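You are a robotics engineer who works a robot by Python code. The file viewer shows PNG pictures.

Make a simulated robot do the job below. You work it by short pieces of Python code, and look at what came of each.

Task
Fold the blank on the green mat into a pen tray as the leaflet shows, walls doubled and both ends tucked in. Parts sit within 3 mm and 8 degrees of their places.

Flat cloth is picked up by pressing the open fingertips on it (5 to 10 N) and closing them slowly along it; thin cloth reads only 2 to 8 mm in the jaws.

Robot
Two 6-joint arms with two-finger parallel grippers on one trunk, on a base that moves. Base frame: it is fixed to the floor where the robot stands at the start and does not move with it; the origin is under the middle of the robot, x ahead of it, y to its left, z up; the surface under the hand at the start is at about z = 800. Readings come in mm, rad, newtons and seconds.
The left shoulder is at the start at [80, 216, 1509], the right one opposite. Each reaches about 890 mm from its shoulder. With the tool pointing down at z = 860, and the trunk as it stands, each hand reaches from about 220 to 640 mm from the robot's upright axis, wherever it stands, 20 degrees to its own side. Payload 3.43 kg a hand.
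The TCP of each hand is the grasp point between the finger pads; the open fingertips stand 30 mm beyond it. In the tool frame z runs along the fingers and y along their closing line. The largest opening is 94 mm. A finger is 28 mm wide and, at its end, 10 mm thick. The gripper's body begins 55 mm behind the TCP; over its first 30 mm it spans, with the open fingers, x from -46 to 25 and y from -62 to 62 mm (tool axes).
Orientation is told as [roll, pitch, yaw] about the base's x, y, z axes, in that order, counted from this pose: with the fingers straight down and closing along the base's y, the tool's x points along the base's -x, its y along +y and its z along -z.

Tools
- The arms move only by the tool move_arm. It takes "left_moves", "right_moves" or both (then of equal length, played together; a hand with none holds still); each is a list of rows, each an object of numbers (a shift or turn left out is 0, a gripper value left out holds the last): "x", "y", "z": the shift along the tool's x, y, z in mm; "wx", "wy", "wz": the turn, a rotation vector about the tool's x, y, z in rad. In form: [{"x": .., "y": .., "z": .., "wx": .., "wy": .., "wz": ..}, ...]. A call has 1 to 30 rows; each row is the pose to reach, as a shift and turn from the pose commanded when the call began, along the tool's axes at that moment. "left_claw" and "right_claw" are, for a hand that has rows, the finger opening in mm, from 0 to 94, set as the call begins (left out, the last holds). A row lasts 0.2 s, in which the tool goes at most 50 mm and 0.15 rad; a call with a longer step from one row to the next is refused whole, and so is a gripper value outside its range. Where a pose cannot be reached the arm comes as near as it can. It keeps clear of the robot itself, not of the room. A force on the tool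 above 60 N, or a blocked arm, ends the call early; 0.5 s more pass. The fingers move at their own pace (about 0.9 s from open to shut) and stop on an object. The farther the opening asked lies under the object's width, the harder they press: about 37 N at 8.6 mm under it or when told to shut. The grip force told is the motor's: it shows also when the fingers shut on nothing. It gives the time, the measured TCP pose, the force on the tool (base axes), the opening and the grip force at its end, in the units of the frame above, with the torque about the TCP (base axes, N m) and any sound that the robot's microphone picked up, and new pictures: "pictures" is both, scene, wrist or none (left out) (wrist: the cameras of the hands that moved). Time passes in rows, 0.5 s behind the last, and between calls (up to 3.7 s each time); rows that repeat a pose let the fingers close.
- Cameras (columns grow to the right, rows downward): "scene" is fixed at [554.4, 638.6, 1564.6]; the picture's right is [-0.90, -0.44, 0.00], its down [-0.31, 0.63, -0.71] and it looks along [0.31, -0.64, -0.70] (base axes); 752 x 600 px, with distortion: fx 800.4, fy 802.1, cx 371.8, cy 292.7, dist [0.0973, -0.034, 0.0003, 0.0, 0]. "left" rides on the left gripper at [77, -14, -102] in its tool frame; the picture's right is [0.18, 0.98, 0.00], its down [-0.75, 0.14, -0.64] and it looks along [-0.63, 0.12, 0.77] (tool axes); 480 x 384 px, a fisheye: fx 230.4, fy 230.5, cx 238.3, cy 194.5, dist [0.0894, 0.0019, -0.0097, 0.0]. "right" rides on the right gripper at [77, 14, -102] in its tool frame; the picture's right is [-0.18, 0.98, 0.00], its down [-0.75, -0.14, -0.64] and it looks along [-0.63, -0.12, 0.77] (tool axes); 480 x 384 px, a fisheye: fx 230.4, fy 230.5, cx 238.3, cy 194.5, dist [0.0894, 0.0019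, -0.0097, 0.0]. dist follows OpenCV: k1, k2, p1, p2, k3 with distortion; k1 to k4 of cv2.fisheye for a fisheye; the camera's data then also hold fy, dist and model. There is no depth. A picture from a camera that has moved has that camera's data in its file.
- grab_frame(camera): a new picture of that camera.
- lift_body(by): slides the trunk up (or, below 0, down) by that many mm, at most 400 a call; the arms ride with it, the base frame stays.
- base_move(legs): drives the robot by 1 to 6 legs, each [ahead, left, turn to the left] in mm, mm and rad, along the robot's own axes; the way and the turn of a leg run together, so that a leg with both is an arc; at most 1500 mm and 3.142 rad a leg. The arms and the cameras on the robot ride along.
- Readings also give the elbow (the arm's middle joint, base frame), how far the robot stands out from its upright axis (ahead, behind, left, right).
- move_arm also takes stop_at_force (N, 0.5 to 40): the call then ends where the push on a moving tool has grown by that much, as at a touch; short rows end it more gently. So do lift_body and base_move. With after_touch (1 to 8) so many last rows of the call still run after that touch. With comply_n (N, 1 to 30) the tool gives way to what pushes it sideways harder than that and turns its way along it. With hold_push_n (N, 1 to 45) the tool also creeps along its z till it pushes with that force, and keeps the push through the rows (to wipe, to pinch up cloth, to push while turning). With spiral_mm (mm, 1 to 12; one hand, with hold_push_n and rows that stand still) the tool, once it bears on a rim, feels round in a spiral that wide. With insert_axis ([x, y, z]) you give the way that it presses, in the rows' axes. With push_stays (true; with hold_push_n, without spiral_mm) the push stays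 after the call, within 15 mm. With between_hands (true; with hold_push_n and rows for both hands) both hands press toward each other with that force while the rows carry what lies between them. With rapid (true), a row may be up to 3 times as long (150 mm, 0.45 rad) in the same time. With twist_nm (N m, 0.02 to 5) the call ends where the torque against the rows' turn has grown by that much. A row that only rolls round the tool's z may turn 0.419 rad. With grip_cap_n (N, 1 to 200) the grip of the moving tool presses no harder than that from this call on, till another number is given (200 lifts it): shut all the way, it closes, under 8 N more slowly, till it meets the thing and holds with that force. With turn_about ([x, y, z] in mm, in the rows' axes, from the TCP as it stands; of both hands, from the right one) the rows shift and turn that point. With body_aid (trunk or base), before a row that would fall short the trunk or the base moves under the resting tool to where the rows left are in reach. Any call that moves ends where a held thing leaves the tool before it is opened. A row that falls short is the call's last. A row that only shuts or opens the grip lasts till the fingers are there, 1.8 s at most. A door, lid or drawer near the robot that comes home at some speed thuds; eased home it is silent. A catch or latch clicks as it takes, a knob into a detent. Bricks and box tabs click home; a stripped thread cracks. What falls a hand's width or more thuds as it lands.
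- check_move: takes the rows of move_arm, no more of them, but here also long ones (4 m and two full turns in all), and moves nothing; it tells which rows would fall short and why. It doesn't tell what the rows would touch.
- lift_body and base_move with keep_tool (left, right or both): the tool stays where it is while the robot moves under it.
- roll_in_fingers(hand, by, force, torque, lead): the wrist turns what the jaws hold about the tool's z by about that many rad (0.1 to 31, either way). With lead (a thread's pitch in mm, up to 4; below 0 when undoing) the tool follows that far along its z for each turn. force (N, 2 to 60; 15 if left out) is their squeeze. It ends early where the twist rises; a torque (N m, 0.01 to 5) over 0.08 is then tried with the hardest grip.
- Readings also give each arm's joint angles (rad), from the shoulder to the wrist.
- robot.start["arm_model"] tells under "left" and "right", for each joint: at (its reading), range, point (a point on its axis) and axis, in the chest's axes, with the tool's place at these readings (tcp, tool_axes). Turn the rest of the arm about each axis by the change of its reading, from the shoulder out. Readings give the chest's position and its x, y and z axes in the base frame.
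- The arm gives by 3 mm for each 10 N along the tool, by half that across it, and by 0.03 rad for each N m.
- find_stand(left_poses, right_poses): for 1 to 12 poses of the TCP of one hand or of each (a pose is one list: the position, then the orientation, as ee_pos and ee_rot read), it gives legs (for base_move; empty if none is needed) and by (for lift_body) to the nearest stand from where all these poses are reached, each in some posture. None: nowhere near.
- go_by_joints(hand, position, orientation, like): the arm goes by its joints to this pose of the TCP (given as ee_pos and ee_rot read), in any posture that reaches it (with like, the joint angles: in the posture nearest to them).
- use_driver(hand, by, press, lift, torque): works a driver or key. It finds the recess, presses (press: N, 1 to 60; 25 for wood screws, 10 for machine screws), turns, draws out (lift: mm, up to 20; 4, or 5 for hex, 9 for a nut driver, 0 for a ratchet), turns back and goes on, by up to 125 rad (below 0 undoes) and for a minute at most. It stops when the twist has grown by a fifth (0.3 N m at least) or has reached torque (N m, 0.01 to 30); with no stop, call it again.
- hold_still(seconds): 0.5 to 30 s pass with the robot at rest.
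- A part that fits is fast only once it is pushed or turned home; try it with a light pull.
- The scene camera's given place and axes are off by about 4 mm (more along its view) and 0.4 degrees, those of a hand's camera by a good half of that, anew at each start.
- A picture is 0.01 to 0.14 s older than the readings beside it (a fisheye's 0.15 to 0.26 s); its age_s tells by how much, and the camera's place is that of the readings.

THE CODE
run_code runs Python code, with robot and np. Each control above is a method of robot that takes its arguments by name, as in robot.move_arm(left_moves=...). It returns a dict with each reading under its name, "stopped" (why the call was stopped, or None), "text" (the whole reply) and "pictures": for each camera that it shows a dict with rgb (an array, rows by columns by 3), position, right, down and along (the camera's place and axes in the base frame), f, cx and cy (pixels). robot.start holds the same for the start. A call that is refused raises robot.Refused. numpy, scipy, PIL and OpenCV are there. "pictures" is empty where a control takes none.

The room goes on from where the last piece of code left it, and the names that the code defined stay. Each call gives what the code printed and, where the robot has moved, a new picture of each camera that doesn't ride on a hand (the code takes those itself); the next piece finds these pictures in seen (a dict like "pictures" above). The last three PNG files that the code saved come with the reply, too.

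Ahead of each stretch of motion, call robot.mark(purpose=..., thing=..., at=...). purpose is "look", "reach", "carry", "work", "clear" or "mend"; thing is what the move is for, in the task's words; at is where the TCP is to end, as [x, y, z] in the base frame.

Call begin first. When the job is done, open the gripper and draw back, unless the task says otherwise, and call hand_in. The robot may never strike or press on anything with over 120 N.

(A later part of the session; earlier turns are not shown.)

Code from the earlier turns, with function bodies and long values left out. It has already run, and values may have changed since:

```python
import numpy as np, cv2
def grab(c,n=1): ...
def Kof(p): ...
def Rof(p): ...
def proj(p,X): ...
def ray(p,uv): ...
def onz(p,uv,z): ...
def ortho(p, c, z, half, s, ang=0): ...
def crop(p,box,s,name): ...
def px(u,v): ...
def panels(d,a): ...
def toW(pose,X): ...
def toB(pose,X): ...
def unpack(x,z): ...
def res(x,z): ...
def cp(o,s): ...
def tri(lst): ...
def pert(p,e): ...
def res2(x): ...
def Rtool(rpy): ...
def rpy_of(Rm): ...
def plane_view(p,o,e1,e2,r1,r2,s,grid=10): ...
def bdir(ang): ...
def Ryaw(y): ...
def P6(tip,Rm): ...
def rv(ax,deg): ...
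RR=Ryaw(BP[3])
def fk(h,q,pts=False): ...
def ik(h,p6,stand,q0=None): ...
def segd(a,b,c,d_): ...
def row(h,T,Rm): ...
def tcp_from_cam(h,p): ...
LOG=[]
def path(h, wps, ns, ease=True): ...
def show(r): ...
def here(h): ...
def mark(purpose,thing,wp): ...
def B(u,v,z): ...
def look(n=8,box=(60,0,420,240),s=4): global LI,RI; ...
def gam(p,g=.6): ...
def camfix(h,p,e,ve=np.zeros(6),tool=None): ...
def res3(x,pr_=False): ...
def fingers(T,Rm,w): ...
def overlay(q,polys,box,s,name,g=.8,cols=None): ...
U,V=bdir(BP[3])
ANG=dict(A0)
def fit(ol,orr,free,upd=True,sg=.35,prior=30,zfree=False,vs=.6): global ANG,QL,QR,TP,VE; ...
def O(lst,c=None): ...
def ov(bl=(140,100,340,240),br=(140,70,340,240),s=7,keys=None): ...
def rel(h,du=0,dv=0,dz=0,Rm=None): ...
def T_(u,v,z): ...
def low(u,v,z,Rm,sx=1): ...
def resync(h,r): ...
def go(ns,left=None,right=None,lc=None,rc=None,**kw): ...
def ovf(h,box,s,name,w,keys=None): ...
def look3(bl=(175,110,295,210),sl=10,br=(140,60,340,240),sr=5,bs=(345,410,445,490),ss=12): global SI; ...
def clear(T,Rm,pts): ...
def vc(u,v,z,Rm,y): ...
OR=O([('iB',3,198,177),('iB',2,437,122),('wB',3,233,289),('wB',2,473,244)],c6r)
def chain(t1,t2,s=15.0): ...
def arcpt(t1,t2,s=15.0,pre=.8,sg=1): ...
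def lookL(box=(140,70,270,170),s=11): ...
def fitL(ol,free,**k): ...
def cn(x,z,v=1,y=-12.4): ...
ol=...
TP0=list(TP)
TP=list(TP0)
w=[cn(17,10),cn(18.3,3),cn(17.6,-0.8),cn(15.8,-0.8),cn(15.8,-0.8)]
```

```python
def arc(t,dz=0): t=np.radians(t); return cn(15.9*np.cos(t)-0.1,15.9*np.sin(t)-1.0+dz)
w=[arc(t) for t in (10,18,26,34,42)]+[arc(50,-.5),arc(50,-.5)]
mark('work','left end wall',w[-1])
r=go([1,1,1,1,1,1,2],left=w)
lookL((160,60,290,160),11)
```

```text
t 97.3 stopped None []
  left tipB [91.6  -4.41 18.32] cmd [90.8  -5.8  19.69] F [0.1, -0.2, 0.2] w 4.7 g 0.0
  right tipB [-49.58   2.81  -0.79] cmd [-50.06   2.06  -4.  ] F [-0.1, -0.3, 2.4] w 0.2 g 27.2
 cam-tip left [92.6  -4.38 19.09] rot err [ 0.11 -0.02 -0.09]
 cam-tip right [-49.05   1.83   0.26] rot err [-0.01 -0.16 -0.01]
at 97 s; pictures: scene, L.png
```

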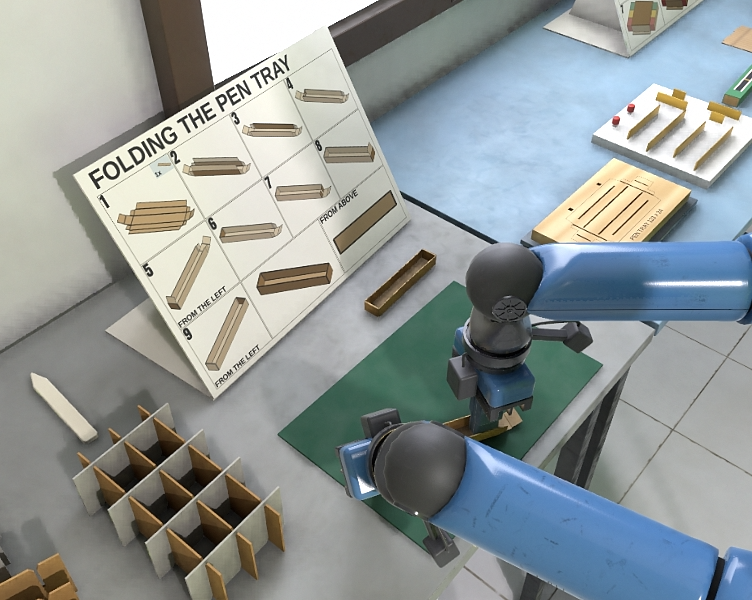

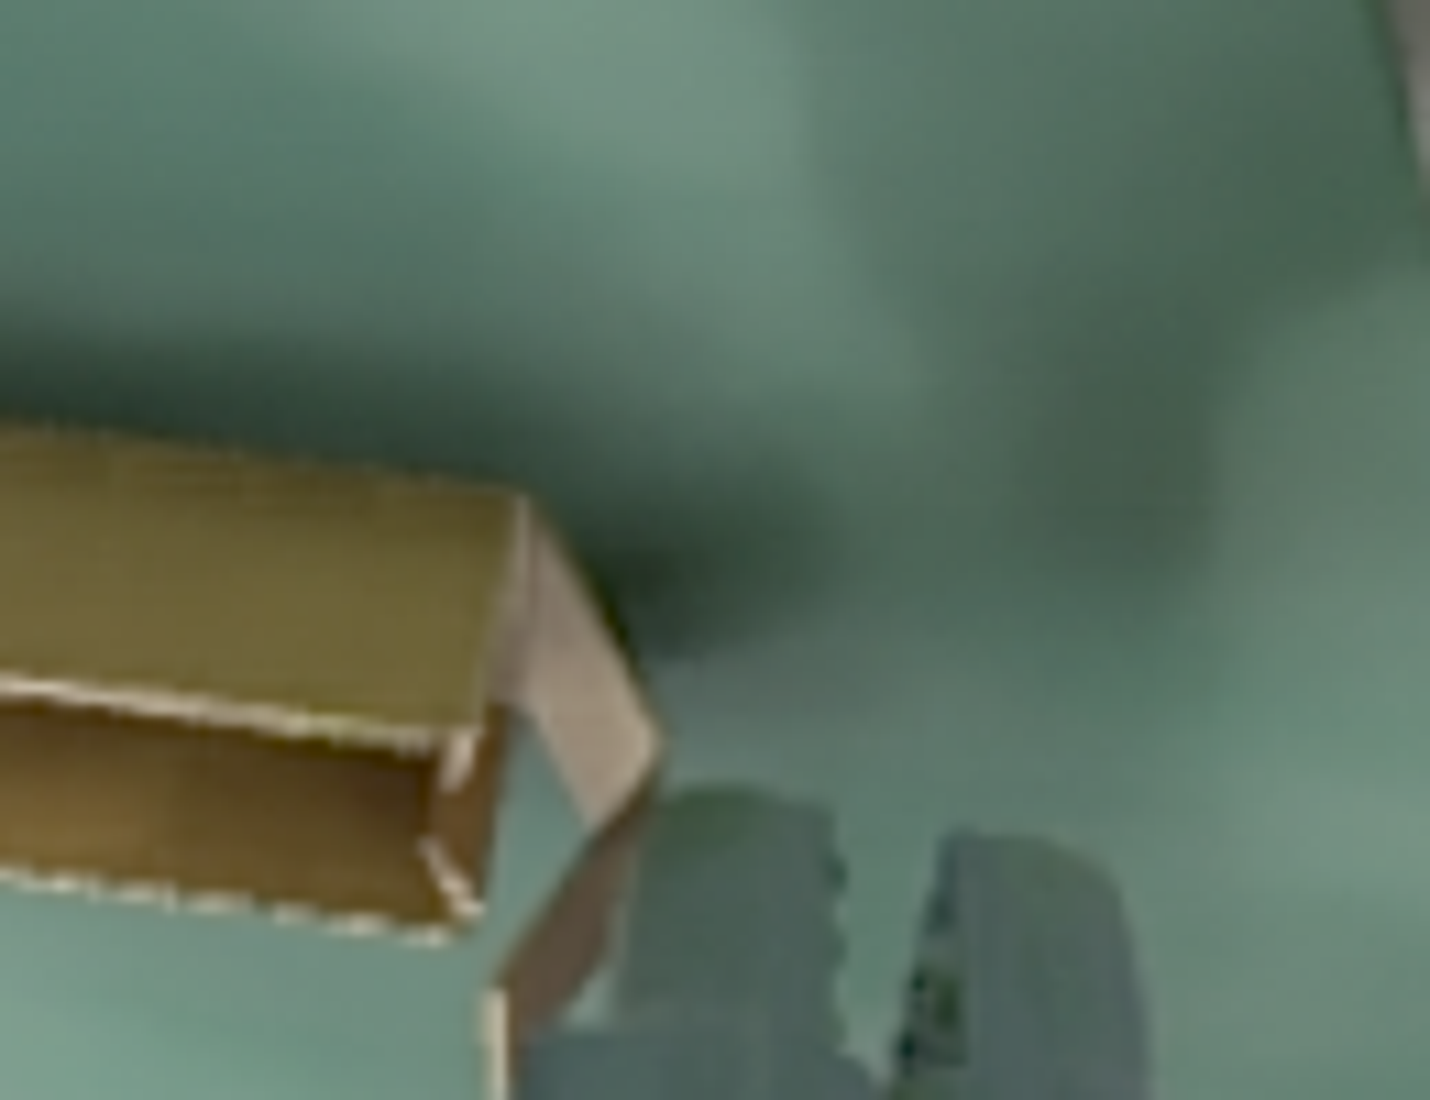

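```python
w=[cn(9,10.7,y=-14),cn(0.2,11.5,y=-14),cn(0.2,11.5,y=-14)]
mark('work','left end wall',w[-1])
r=go([2,5,2],left=w,lc=8)
lookL((160,70,290,180),10)
```

```text
t 99.3 stopped None []
  left tipB [84.9  -3.71 21.52] cmd [82.48 -5.81 20.51] F [0.4, 0.0, -0.3] w 7.7 g 0.1
  right tipB [-49.41   2.83  -0.79] cmd [-50.06   2.06  -4.  ] F [-0.3, -0.1, 3.6] w 0.2 g 26.6
 cam-tip left [84.46 -4.91 23.26] rot err [ 0.04 -0.12 -0.04]
 cam-tip right [-49.03   1.84   0.27] rot err [-0.01 -0.17 -0.02]
at 99 s; pictures: scene, L.png
```

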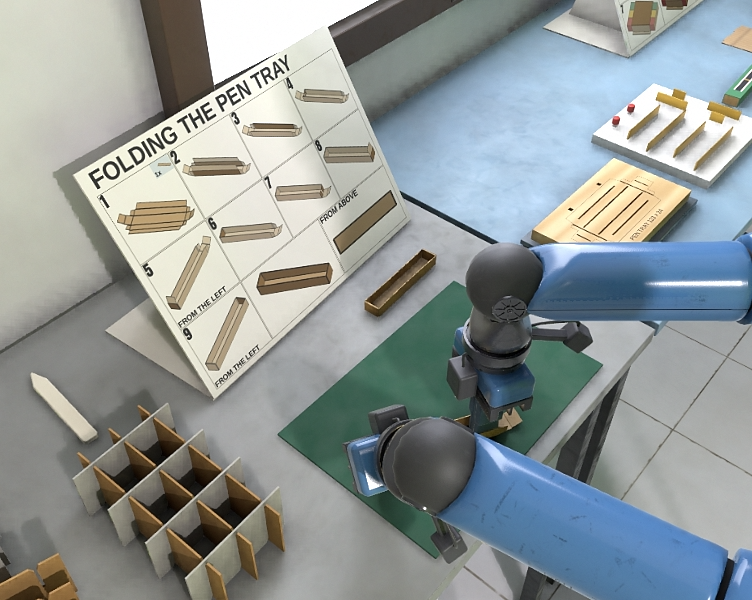

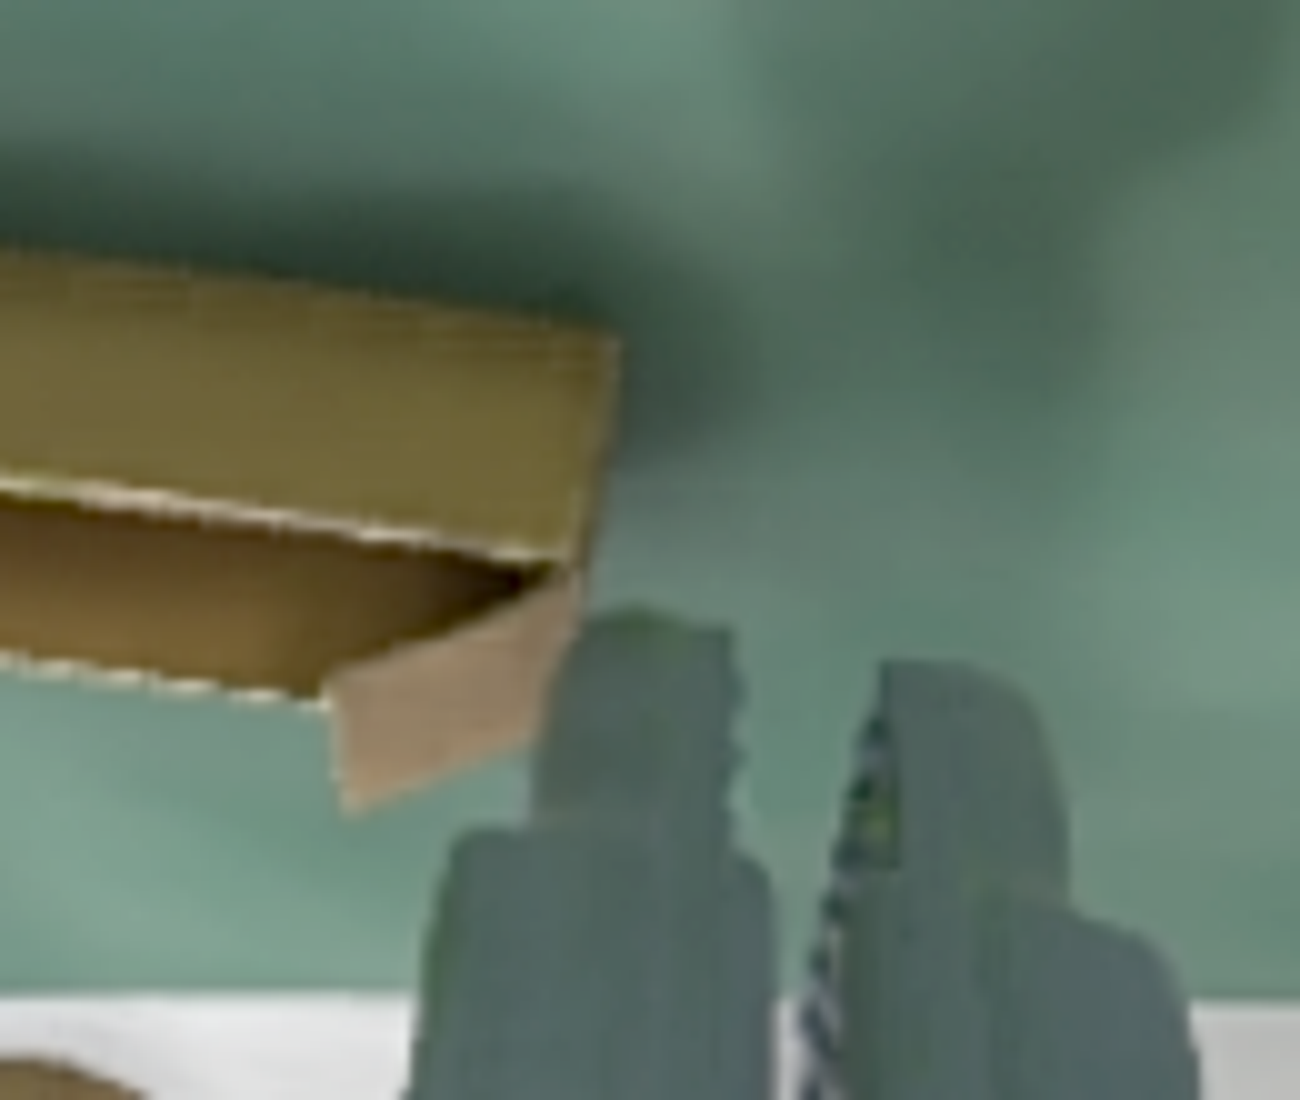

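```python
c11=cp((160,70),10)
ol=[('floor',3,612,336),('wA',2,578,565),('iA',2,330,676),('iA',3,350,812),('wN',3,566,562),('iN',(0,1),10,483),('iF',(0,1),10,660),('floor',(2,3),10,243),('iF',(0,1),300,703)]
def fitL2(ol,free):
    # left camera only; the tray's place is held, the hand's is free
    global TP
    out=fit(O(ol,c11),OR,free,prior=30,vs=1.5); return out
ANG['wA']=1.5;ANG['iA']=1
out=fitL2(ol,['wA','iA','wN','wF'])
ovf('left',(160,70,290,180),10,'L.png',7.7)
TP1=list(TP); TP=list(TP0)
```

```text
off right iB 2 [0.11 1.05]
tray [715.49 126.19 804.3 ] inB [1.93 2.73 0.  ] yaw 46.72 {'wA': (87.8, 1.0), 'iA': (58.4, 1.5), 'wN': (142.1, 1.7), 'wF': (69.3, 25.4)}
  left tip in tray [81.7  -7.57 22.45] cmd [80.56 -8.45 20.51] dv [-0.57 -0.63 -0.81]
  right tip in tray [-50.12  -0.92   0.28] cmd [-51.99  -0.73  -4.  ] dv [0.56 0.63 0.01]
left pad tip corners [[85.5, 3.1, 13.4], [85.5, -18.3, 31.5]] [[77.8, 3.1, 13.4], [77.8, -18.3, 31.5]]
at 99 s; pictures: L.png
```

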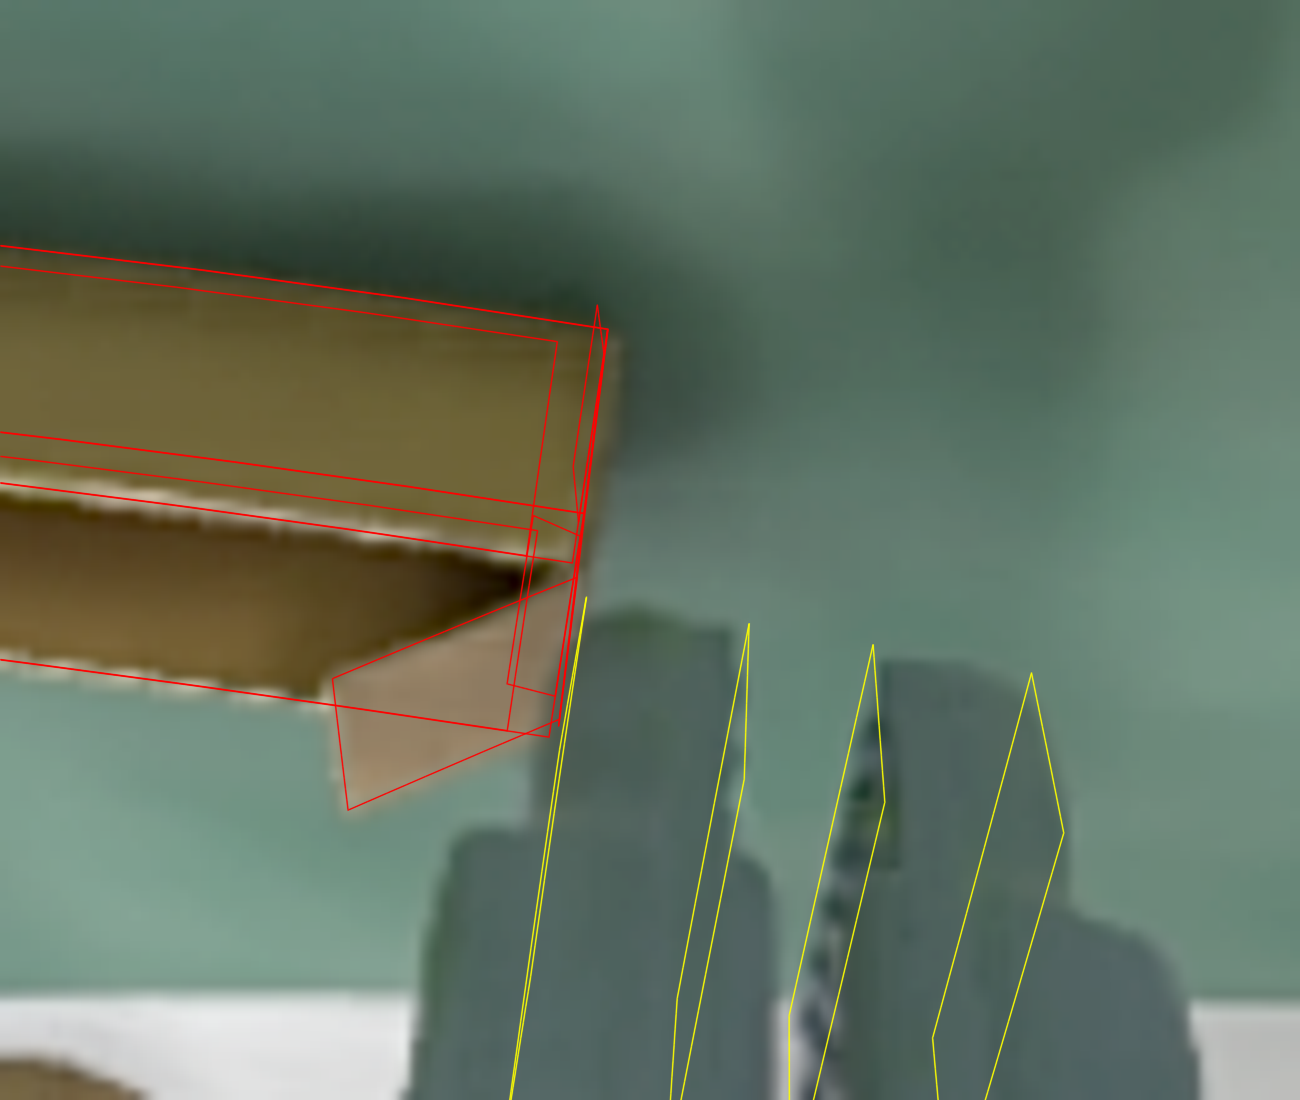

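```python
ANG['wN']=ANG['wF']=np.radians(85)
def cy(x,z,v=0): return cn(x,z,v=v,y=-14)
w=[cy(0.5,17.3,.5),cy(-3,18.2),cy(-9,17.2),cy(-15.3,16.0),cy(-15.3,16.0)]
ck=robot.check_move(left_moves=[row('left',t-30*R_[:,2],R_) for t,R_ in w+[cy(-18,8)]])
print(ck['text'][:400])
mark('work','left end flap',w[-1])
r=go([3,2,2,3,2],left=w)
lookL((160,70,290,180),10)
```

```text
every row is in reach
t 101.8 stopped None []
  left tipB [68.29 -3.4  24.52] cmd [66.98 -6.83 25.01] F [0.7, 0.8, 0.0] w 7.7 g 0.0
  right tipB [-49.41   2.83  -0.79] cmd [-50.06   2.06  -4.  ] F [-0.6, -1.0, 2.7] w 0.2 g 26.7
 cam-tip left [68.07 -4.82 25.03] rot err [ 0.11  0.04 -0.17]
 cam-tip right [-49.01   1.84   0.28] rot err [-0.01 -0.18 -0.02]
at 102 s; pictures: scene, L.png
```

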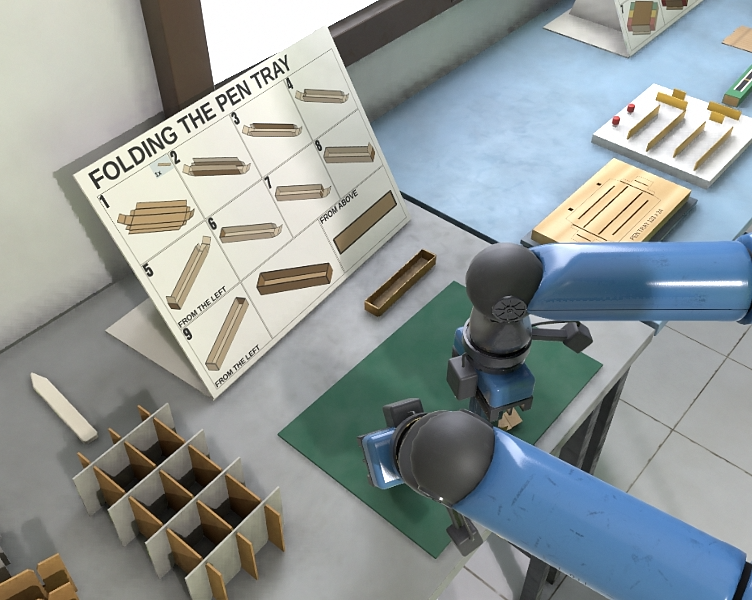

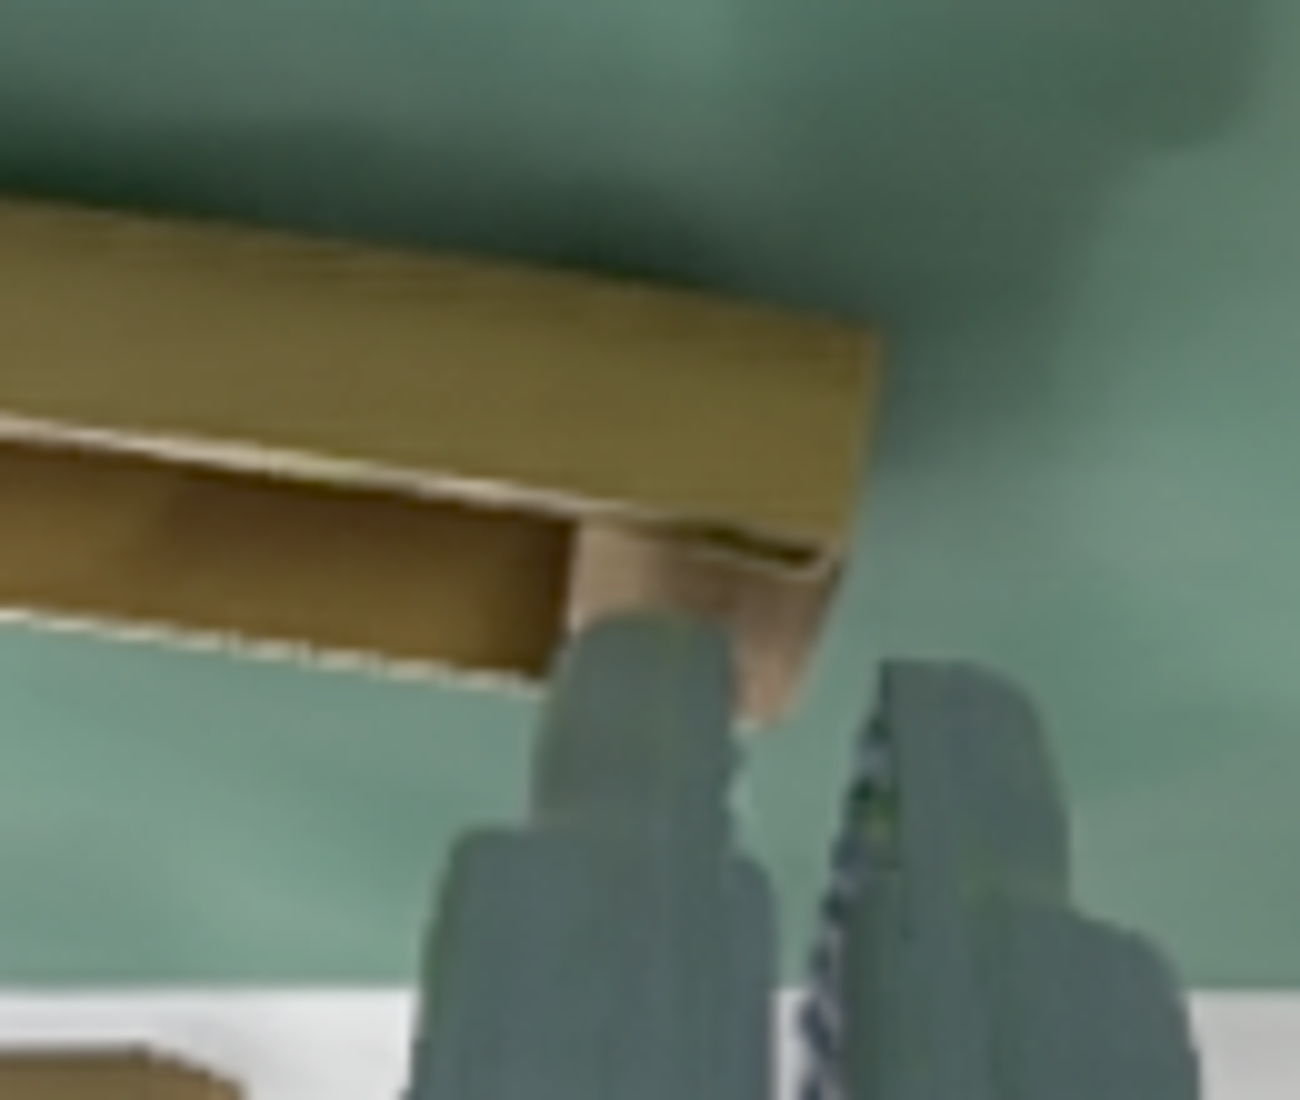

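```python
w=[cy(-16.3,14),cy(-17.3,11.5),cy(-17.3,11.5)]
mark('work','left end flap',cy(-14,7.5))
r=go([2,2,2],left=w)
lookL((160,70,290,180),10)
```

```text
t 103.3 stopped None []
  left tipB [66.45 -3.49 19.62] cmd [64.98 -6.84 20.51] F [-0.1, 0.4, 0.3] w 7.7 g 0.1
  right tipB [-49.41   2.83  -0.79] cmd [-50.06   2.06  -4.  ] F [-0.1, -0.4, 2.8] w 0.2 g 26.8
 cam-tip left [67.44 -4.34 21.74] rot err [ 0.21  0.03 -0.12]
 cam-tip right [-49.     1.84   0.29] rot err [-0.01 -0.18 -0.02]
at 103 s; pictures: scene, L.png
```

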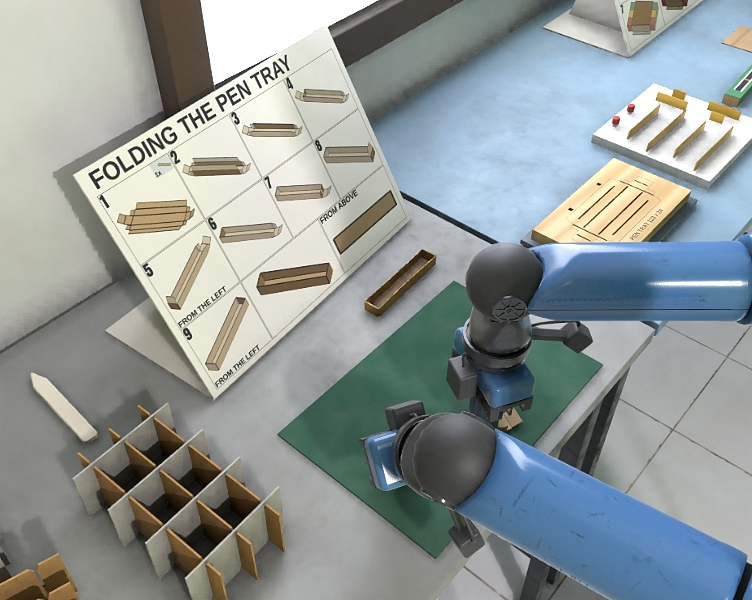

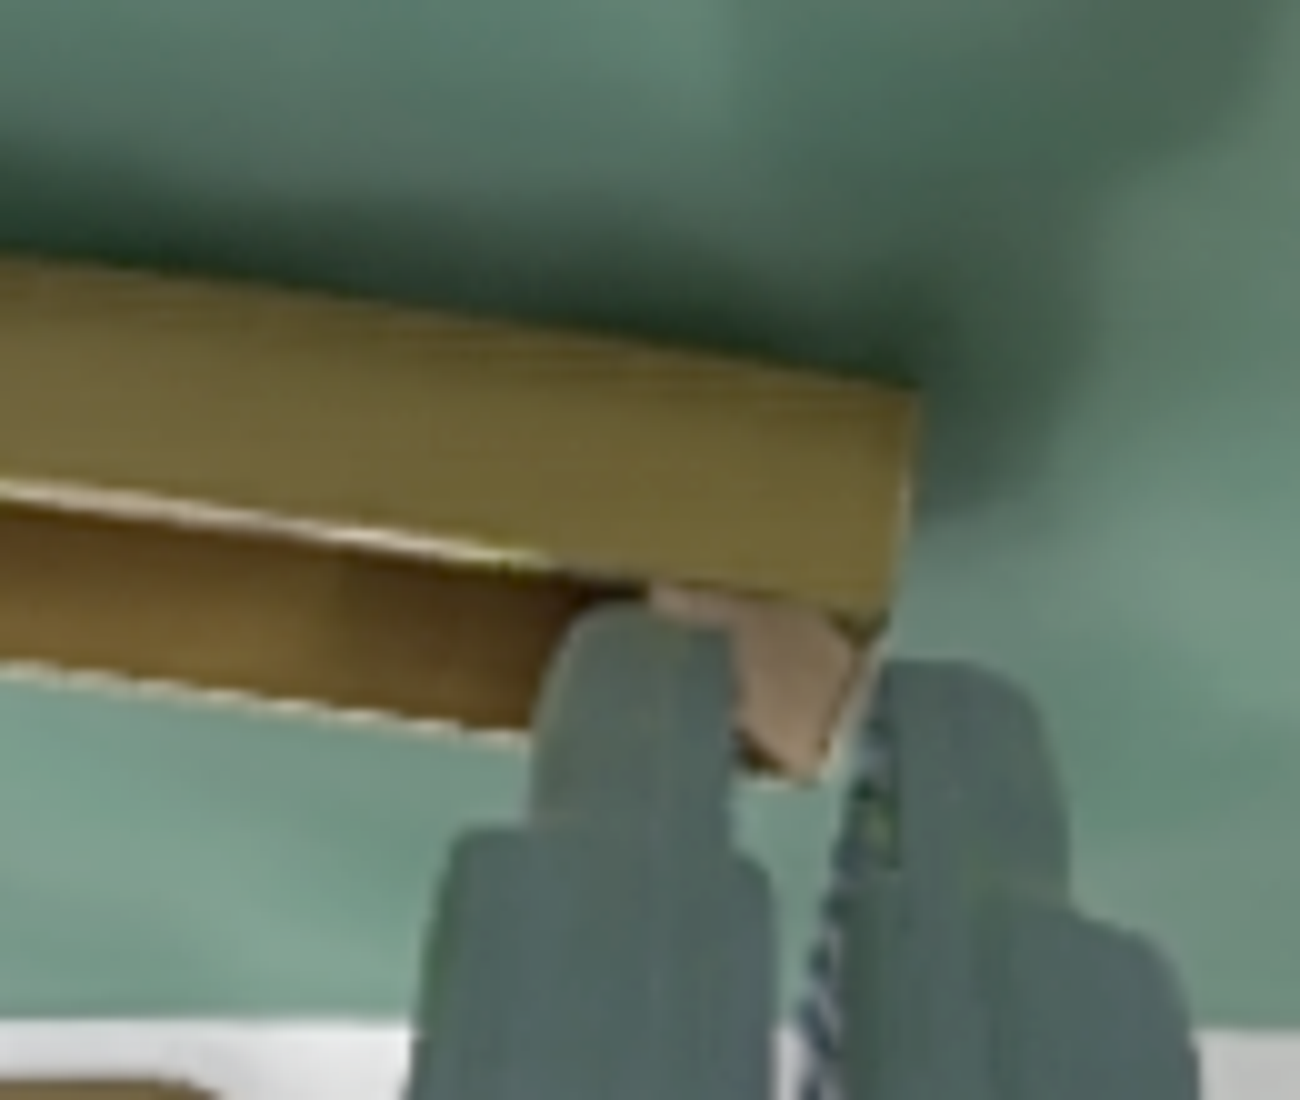

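```python
r=go([3],left=[cy(-16.3,7.6)])
r=go([3,3],left=[cy(-14.3,7.6)]*2,lc=0,grip_cap_n=8)
lookL((160,70,290,180),10)
print(r['text'])
```

```text
t 104.3 stopped None []
  left tipB [68.38 -5.11 15.92] cmd [65.98 -6.83 16.61] F [0.0, 0.2, 0.4] w 7.7 g 0.0
  right tipB [-49.41   2.83  -0.79] cmd [-50.06   2.06  -4.  ] F [0.4, 0.4, 1.9] w 0.2 g 26.3
t 105.9 stopped None []
  left tipB [68.75 -4.48 15.72] cmd [67.98 -6.83 16.61] F [0.5, 0.4, -0.3] w 1.4 g 8.6
  right tipB [-49.47   2.84  -0.79] cmd [-50.06   2.06  -4.  ] F [0.0, -0.3, 2.7] w 0.2 g 26.3
 cam-tip left [70.25 -5.55 17.19] rot err [ 0.05 -0.11 -0.24]
 cam-tip right [-48.95   1.89   0.28] rot err [-0.01 -0.17 -0.  ]
t: 105.9
left_ee_pos: [752.5, 183.2, 843.0]
left_ee_rot: [-0.002, -0.698, -0.755]
left_wrist_force: [0.5, 0.4, -0.3]
left_mean force: [0.22, 0.02, 0.18]
left_wrist_torque: [-0.01, 0.0, 0.03]
left_grip_width: 1.4
left_grasp_force: 8.6
left_joint angles: [0.061, -0.143, 0.0, 1.658, 0.466, -0.969, -0.771]
left_elbow: [346.0, 317.8, 1053.0]
right_ee_pos: [680.4, 89.0, 833.5]
right_ee_rot: [0.0, 0.009, 0.808]
right_wrist_force: [0.0, -0.3, 2.7]
right_mean force: [-0.37, -0.02, 3.52]
right_wrist_torque: [0.02, -0.02, 0.02]
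right_grip_width: 0.2
right_grasp_force: 26.3
right_joint angles: [-0.651, 0.283, 0.0, 1.271, -0.002, -1.56, -0.363]
right_elbow: [396.0, -47.6, 1079.5]
left joints allow a turn about the tool's z of: [2.094, -3.665]
trunk travel left (down, up): [-750.0, 90.0]
robot x, y, heading: [238.9, 123.7, -0.201]
stands out: [523.0, 369.0, 377.0, 383.0]
chest position: [237.8, 121.7, 1419.2]
chest axes: [[0.9792, -0.2027, 0.0], [0.2027, 0.9792, 0.0], [0.0, 0.0, 1.0]]
at 106 s; pictures: scene, L.png
```

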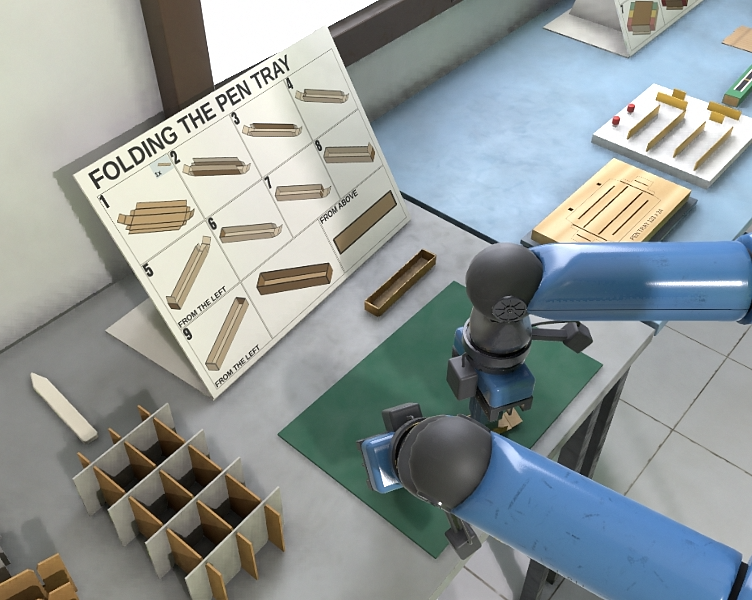

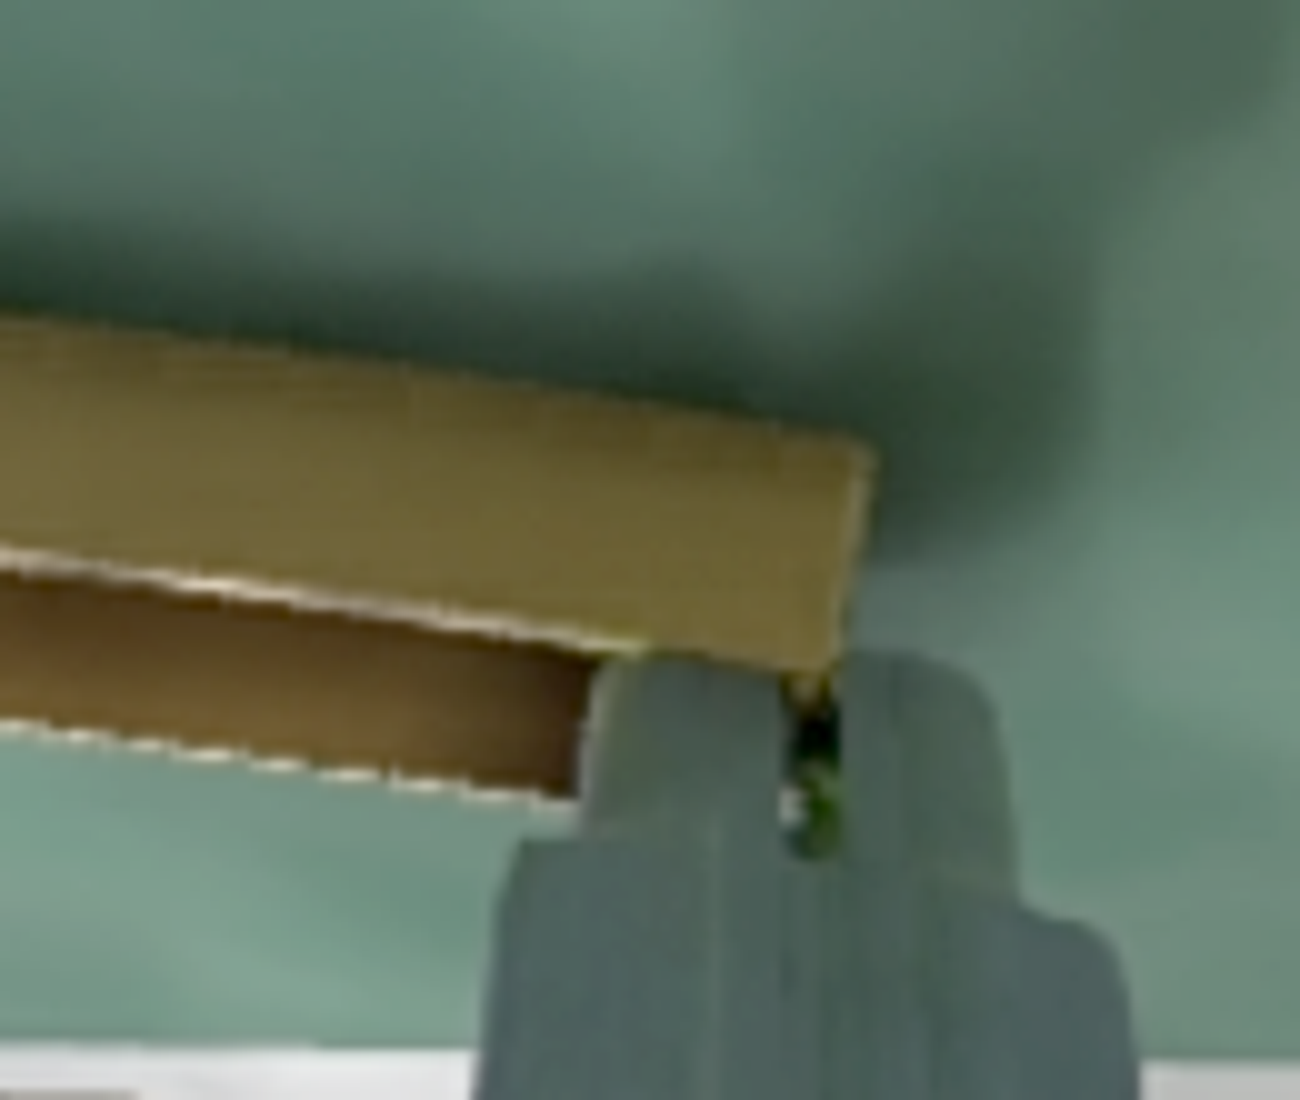

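```python
for r_ in LOG[-24:]:
    s=''
    for h in('left','right'):
        Rm=Rtool(r_[h+'_ee_rot']); tip=np.array(r_[h+'_ee_pos'])+30*Rm[:,2]
        s+=f" | {h[0]} tip {toB(TP,tip).round(1)} -xc {toB(TP,tip-14*Rm[:,0]).round(1)} z·U {np.degrees(np.arcsin(Rm[:,2]@U)):.0f} w {r_[h+'_grip_width']} g {r_[h+'_grasp_force']} F {r_[h+'_wrist_force']}" if h=='left' else f" | r tip {toB(TP,tip).round(1)} w {r_[h+'_grip_width']}"
    print(r_['t'],r_['stopped'],s)
look3(bl=(0,20,300,200),sl=5,br=(140,60,340,240),sr=5,bs=(400,380,540,470),ss=9)
```

```text
55.9 None  | l tip [87.4 -1.4 12.2] -xc [73.6 -1.3  9.7] z·U 10 w 8.0 g 0.0 F [-0.4, -0.1, -0.8] | r tip [-56.3   0.   -1.2] w 24.2
59.5 None  | l tip [85.3  2.  10.1] -xc [71.5  2.1  7.6] z·U 10 w 8.1 g 0.5 F [2.7, 1.5, 1.5] | r tip [-56.9   0.3  -1.1] w 24.9
60.5 None  | l tip [87.1  0.  10.2] -xc [73.3  0.1  7.7] z·U 10 w 8.0 g 0.7 F [-0.3, -0.1, -0.2] | r tip [-56.  -0.  -1.] w 24.4
62.0 None  | l tip [87.  -0.3 10.4] -xc [73.2 -0.3  7.9] z·U 10 w 35.8 g 0.0 F [0.3, -0.4, -0.1] | r tip [-56.3  -0.   -1.2] w 24.3
64.2 None  | l tip [87.1 -0.4 10.4] -xc [73.3 -0.3  7.9] z·U 10 w 35.8 g 0.0 F [0.2, -0.2, 0.3] | r tip [-49.8  -1.1  19.9] w 34.3
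66.0 None  | l tip [87.  -0.3 10.4] -xc [73.2 -0.3  7.9] z·U 10 w 35.8 g 0.1 F [0.6, 0.7, -0.7] | r tip [-50.4  -1.3  19.5] w 0.2
68.3 stopped in row 9 (right hand): the force on the tool changed by as much as was asked; the commanded pose now lies on the row's line, as far along as the tool got  | l tip [87.  -0.3 10.4] -xc [73.2 -0.3  7.9] z·U 10 w 35.8 g 0.0 F [-0.3, 0.2, 0.2] | r tip [-52.   -1.5  -0.4] w 0.2
69.1 None  | l tip [85.  -1.2 12.3] -xc [71.2 -1.2  9.8] z·U 10 w 28.2 g 0.1 F [0.3, 0.4, 0.4] | r tip [-52.   -1.5  -0.5] w 0.2
73.7 None  | l tip [81.1 -0.3 10.3] -xc [67.3 -0.3  7.8] z·U 10 w 4.8 g 0.1 F [0.1, 0.8, -0.4] | r tip [-51.8  -1.5  -0.5] w 0.2
74.8 stopped in row 3 (left hand): the force on the tool changed by as much as was asked; the commanded pose now lies on the row's line, as far along as the tool got  | l tip [81.  -0.5 10. ] -xc [67.2 -0.5  7.5] z·U 10 w 4.8 g 0.2 F [0.8, 0.6, 0.7] | r tip [-51.9  -1.5  -0.4] w 0.2
79.0 None  | l tip [113.   -9.6  13.6] -xc [112.9 -20.3  22.6] z·U -0 w 4.8 g 0.0 F [-0.5, 0.3, -0.8] | r tip [-51.6  -1.6  -0.5] w 0.2
79.9 None  | l tip [112.5 -11.7   7.8] -xc [112.5 -22.5  16.8] z·U -0 w 4.8 g 0.1 F [-0.5, 1.3, 1.9] | r tip [-51.6  -1.6  -0.5] w 0.2
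81.4 stopped in row 5 (left hand): the force on the tool changed by as much as was asked; the commanded pose now lies on the row's line, as far along as the tool got  | l tip [110.8 -11.8   7.8] -xc [110.8 -22.5  16.8] z·U -0 w 4.7 g 0.0 F [-0.1, -0.8, 1.5] | r tip [-51.6  -1.6  -0.4] w 0.2
84.3 None  | l tip [103.4  -9.4  20.5] -xc [103.4 -20.1  29.5] z·U -0 w 4.8 g 0.1 F [0.5, -0.3, 0.0] | r tip [-51.5  -1.6  -0.5] w 0.2
87.8 None  | l tip [ 82.3 -11.6  29.7] -xc [ 82.3 -22.3  38.7] z·U -0 w 4.8 g 0.0 F [-0.2, -0.3, 0.0] | r tip [-51.4  -1.6  -0.5] w 0.2
89.6 None  | l tip [105.9  -8.6   7.1] -xc [105.9 -19.3  16.1] z·U -0 w 4.8 g 0.1 F [-0.1, -0.4, -0.5] | r tip [-51.1  -0.9  -0.8] w 0.2
93.5 None  | l tip [92.  -8.6 19.8] -xc [ 91.9 -19.3  28.8] z·U -0 w 4.8 g 0.0 F [0.0, 1.3, 0.2] | r tip [-51.   -0.9  -0.8] w 0.2
95.6 None  | l tip [95.9 -8.1  7.7] -xc [ 95.8 -18.8  16.7] z·U -0 w 4.5 g 0.0 F [0.9, 1.5, -0.6] | r tip [-51.2  -1.   -0.8] w 0.2
97.3 None  | l tip [89.9 -8.4 18.3] -xc [ 89.9 -19.1  27.3] z·U -0 w 4.7 g 0.0 F [0.1, -0.2, 0.2] | r tip [-51.3  -1.   -0.8] w 0.2
99.3 None  | l tip [83.2 -7.7 21.5] -xc [ 83.2 -18.4  30.5] z·U -0 w 7.7 g 0.1 F [0.4, 0.0, -0.3] | r tip [-51.1  -0.9  -0.8] w 0.2
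101.8 None  | l tip [66.6 -7.3 24.5] -xc [ 66.6 -18.1  33.5] z·U -0 w 7.7 g 0.0 F [0.7, 0.8, 0.0] | r tip [-51.1  -0.9  -0.8] w 0.2
103.3 None  | l tip [64.7 -7.4 19.6] -xc [ 64.7 -18.1  28.6] z·U -0 w 7.7 g 0.1 F [-0.1, 0.4, 0.3] | r tip [-51.1  -0.9  -0.8] w 0.2
104.3 None  | l tip [66.7 -9.  15.9] -xc [ 66.6 -19.8  24.9] z·U -0 w 7.7 g 0.0 F [0.0, 0.2, 0.4] | r tip [-51.1  -0.9  -0.8] w 0.2
105.9 None  | l tip [67.  -8.4 15.7] -xc [ 67.  -19.1  24.7] z·U -0 w 1.4 g 8.6 F [0.5, 0.4, -0.3] | r tip [-51.2  -0.9  -0.8] w 0.2
 cam-tip left [70.25 -5.55 17.19] rot err [ 0.05 -0.11 -0.24]
 cam-tip right [-48.95   1.89   0.28] rot err [-0.01 -0.17 -0.  ]
at 106 s; pictures: L.png, R.png, S.png
```

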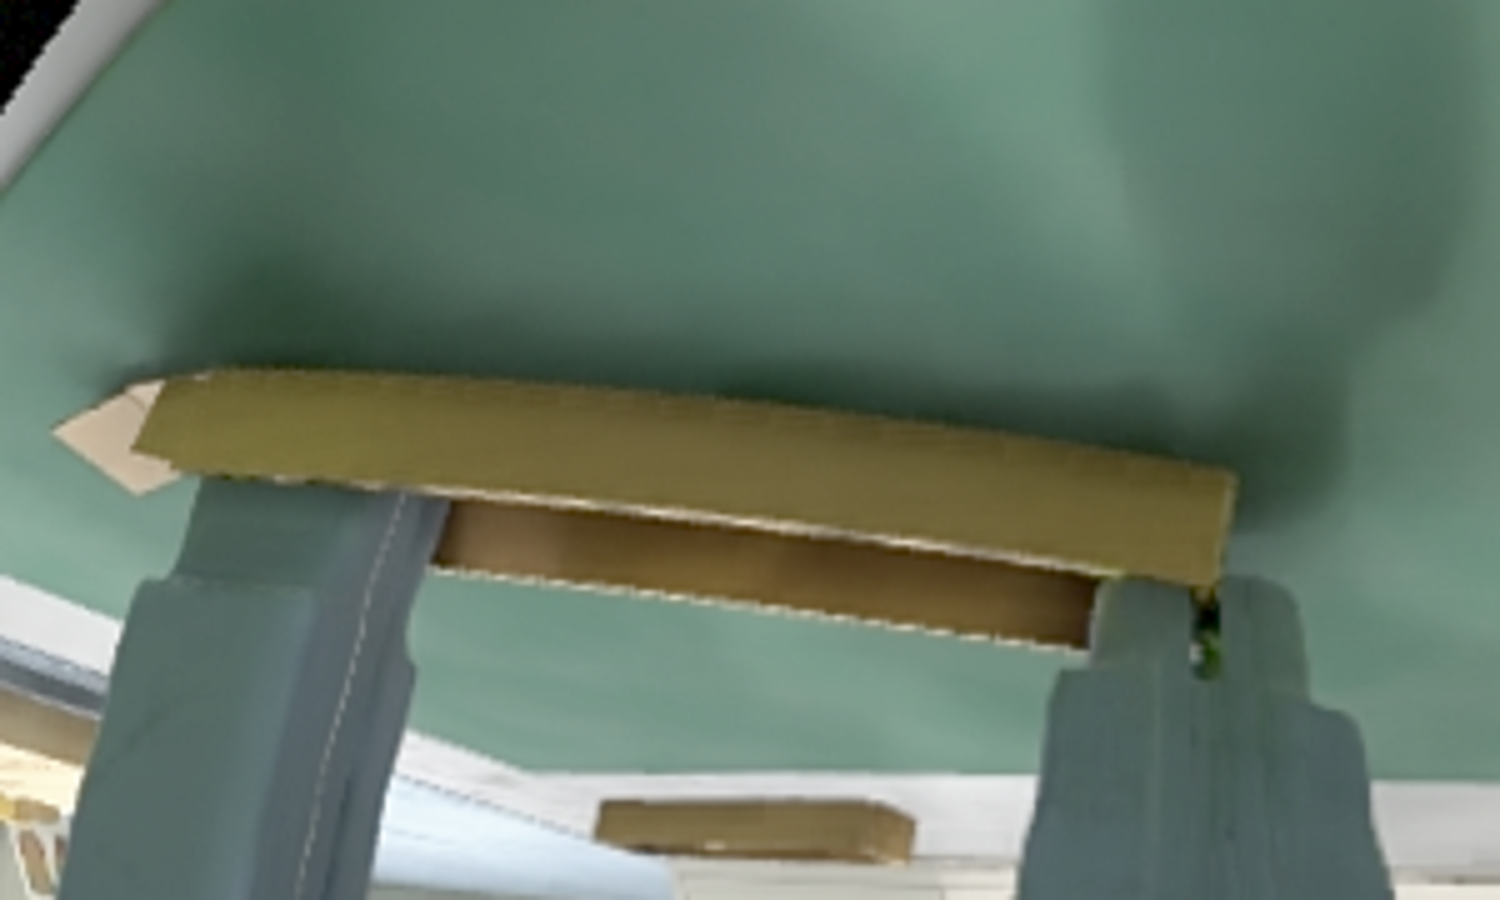

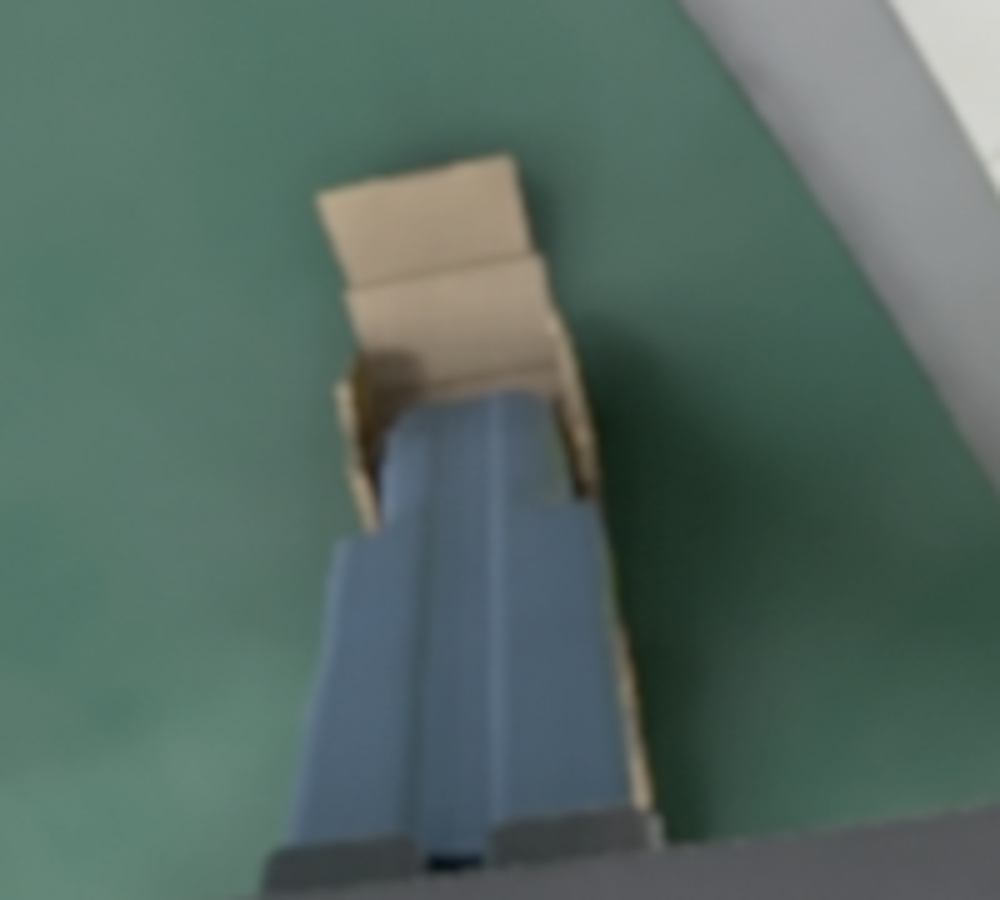

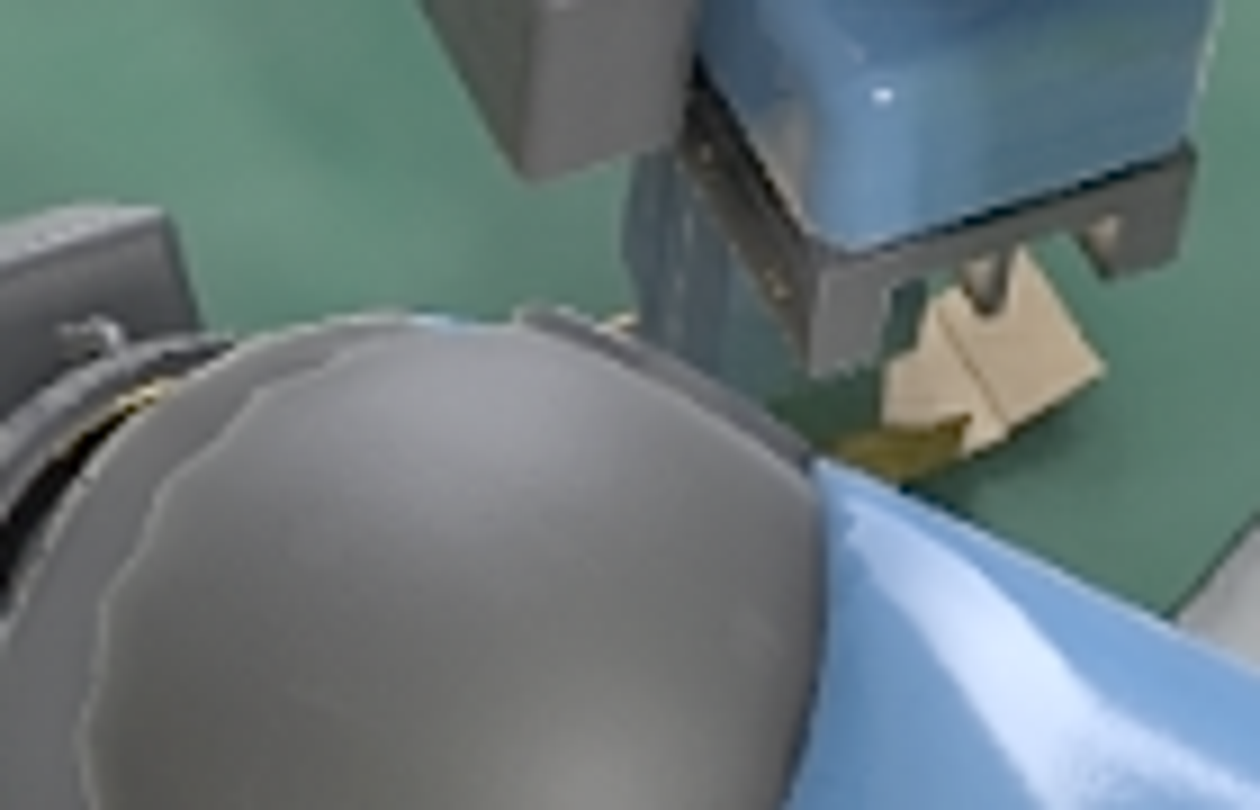

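```python
RRm=rv(V,10)@RR
if RRm[:,2]@U>0: RRm=rv(V,-10)@RR
print(RRm[:,2]@U, RRm[:,1]@V)
wb=low(-70,0,9.8,RRm,-1)
print(robot.check_move(right_moves=[row('right',t-30*R_[:,2],R_) for t,R_ in [rel('right',0,0,24),wb,low(-66,0,9.8,RRm,-1)]])['text'])
mark('reach','ears at the right end',wb)
r=go([3,1],left=[here('left')]*2,right=[rel('right',0,0.7,19),rel('right',-3,1,25)],lc=0,grip_cap_n=25)
if not r['stopped']:
    r=go([4,3,2],right=[low(-68,0,19,RRm,-1),wb,wb],rc=35)
look(); crop(gam(LI,.6),(0,60,130,150),10,'L.png'); crop(gam(RI,.7),(170,90,320,220),8,'R.png')
```

```text
-0.17364817766693033 0.99999879850928
every row is in reach
t 107.3 stopped None []
  left tipB [69.97 -5.51 15.72] cmd [67.98 -6.83 16.61] F [-0.3, -0.4, 0.3] w 0.7 g 37.1
  right tipB [-51.31   4.07  22.41] cmd [-53.06   3.06  21.  ] F [-0.1, -0.1, -0.4] w 0.2 g 26.8
t 109.2 stopped None []
  left tipB [70.03 -5.51 15.72] cmd [67.98 -6.83 16.61] F [0.9, -0.3, -0.2] w 0.7 g 36.9
  right tipB [-80.94   2.61  13.75] cmd [-82.09   3.78  12.23] F [0.7, -0.9, 0.4] w 34.8 g 0.0
 cam-tip left [70.45 -4.86 17.7 ] rot err [ 0.13  0.01 -0.14]
 cam-tip right [-80.56   3.32  14.06] rot err [ 0.19 -0.25  0.23]
at 109 s; pictures: scene, L.png, R.png
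```

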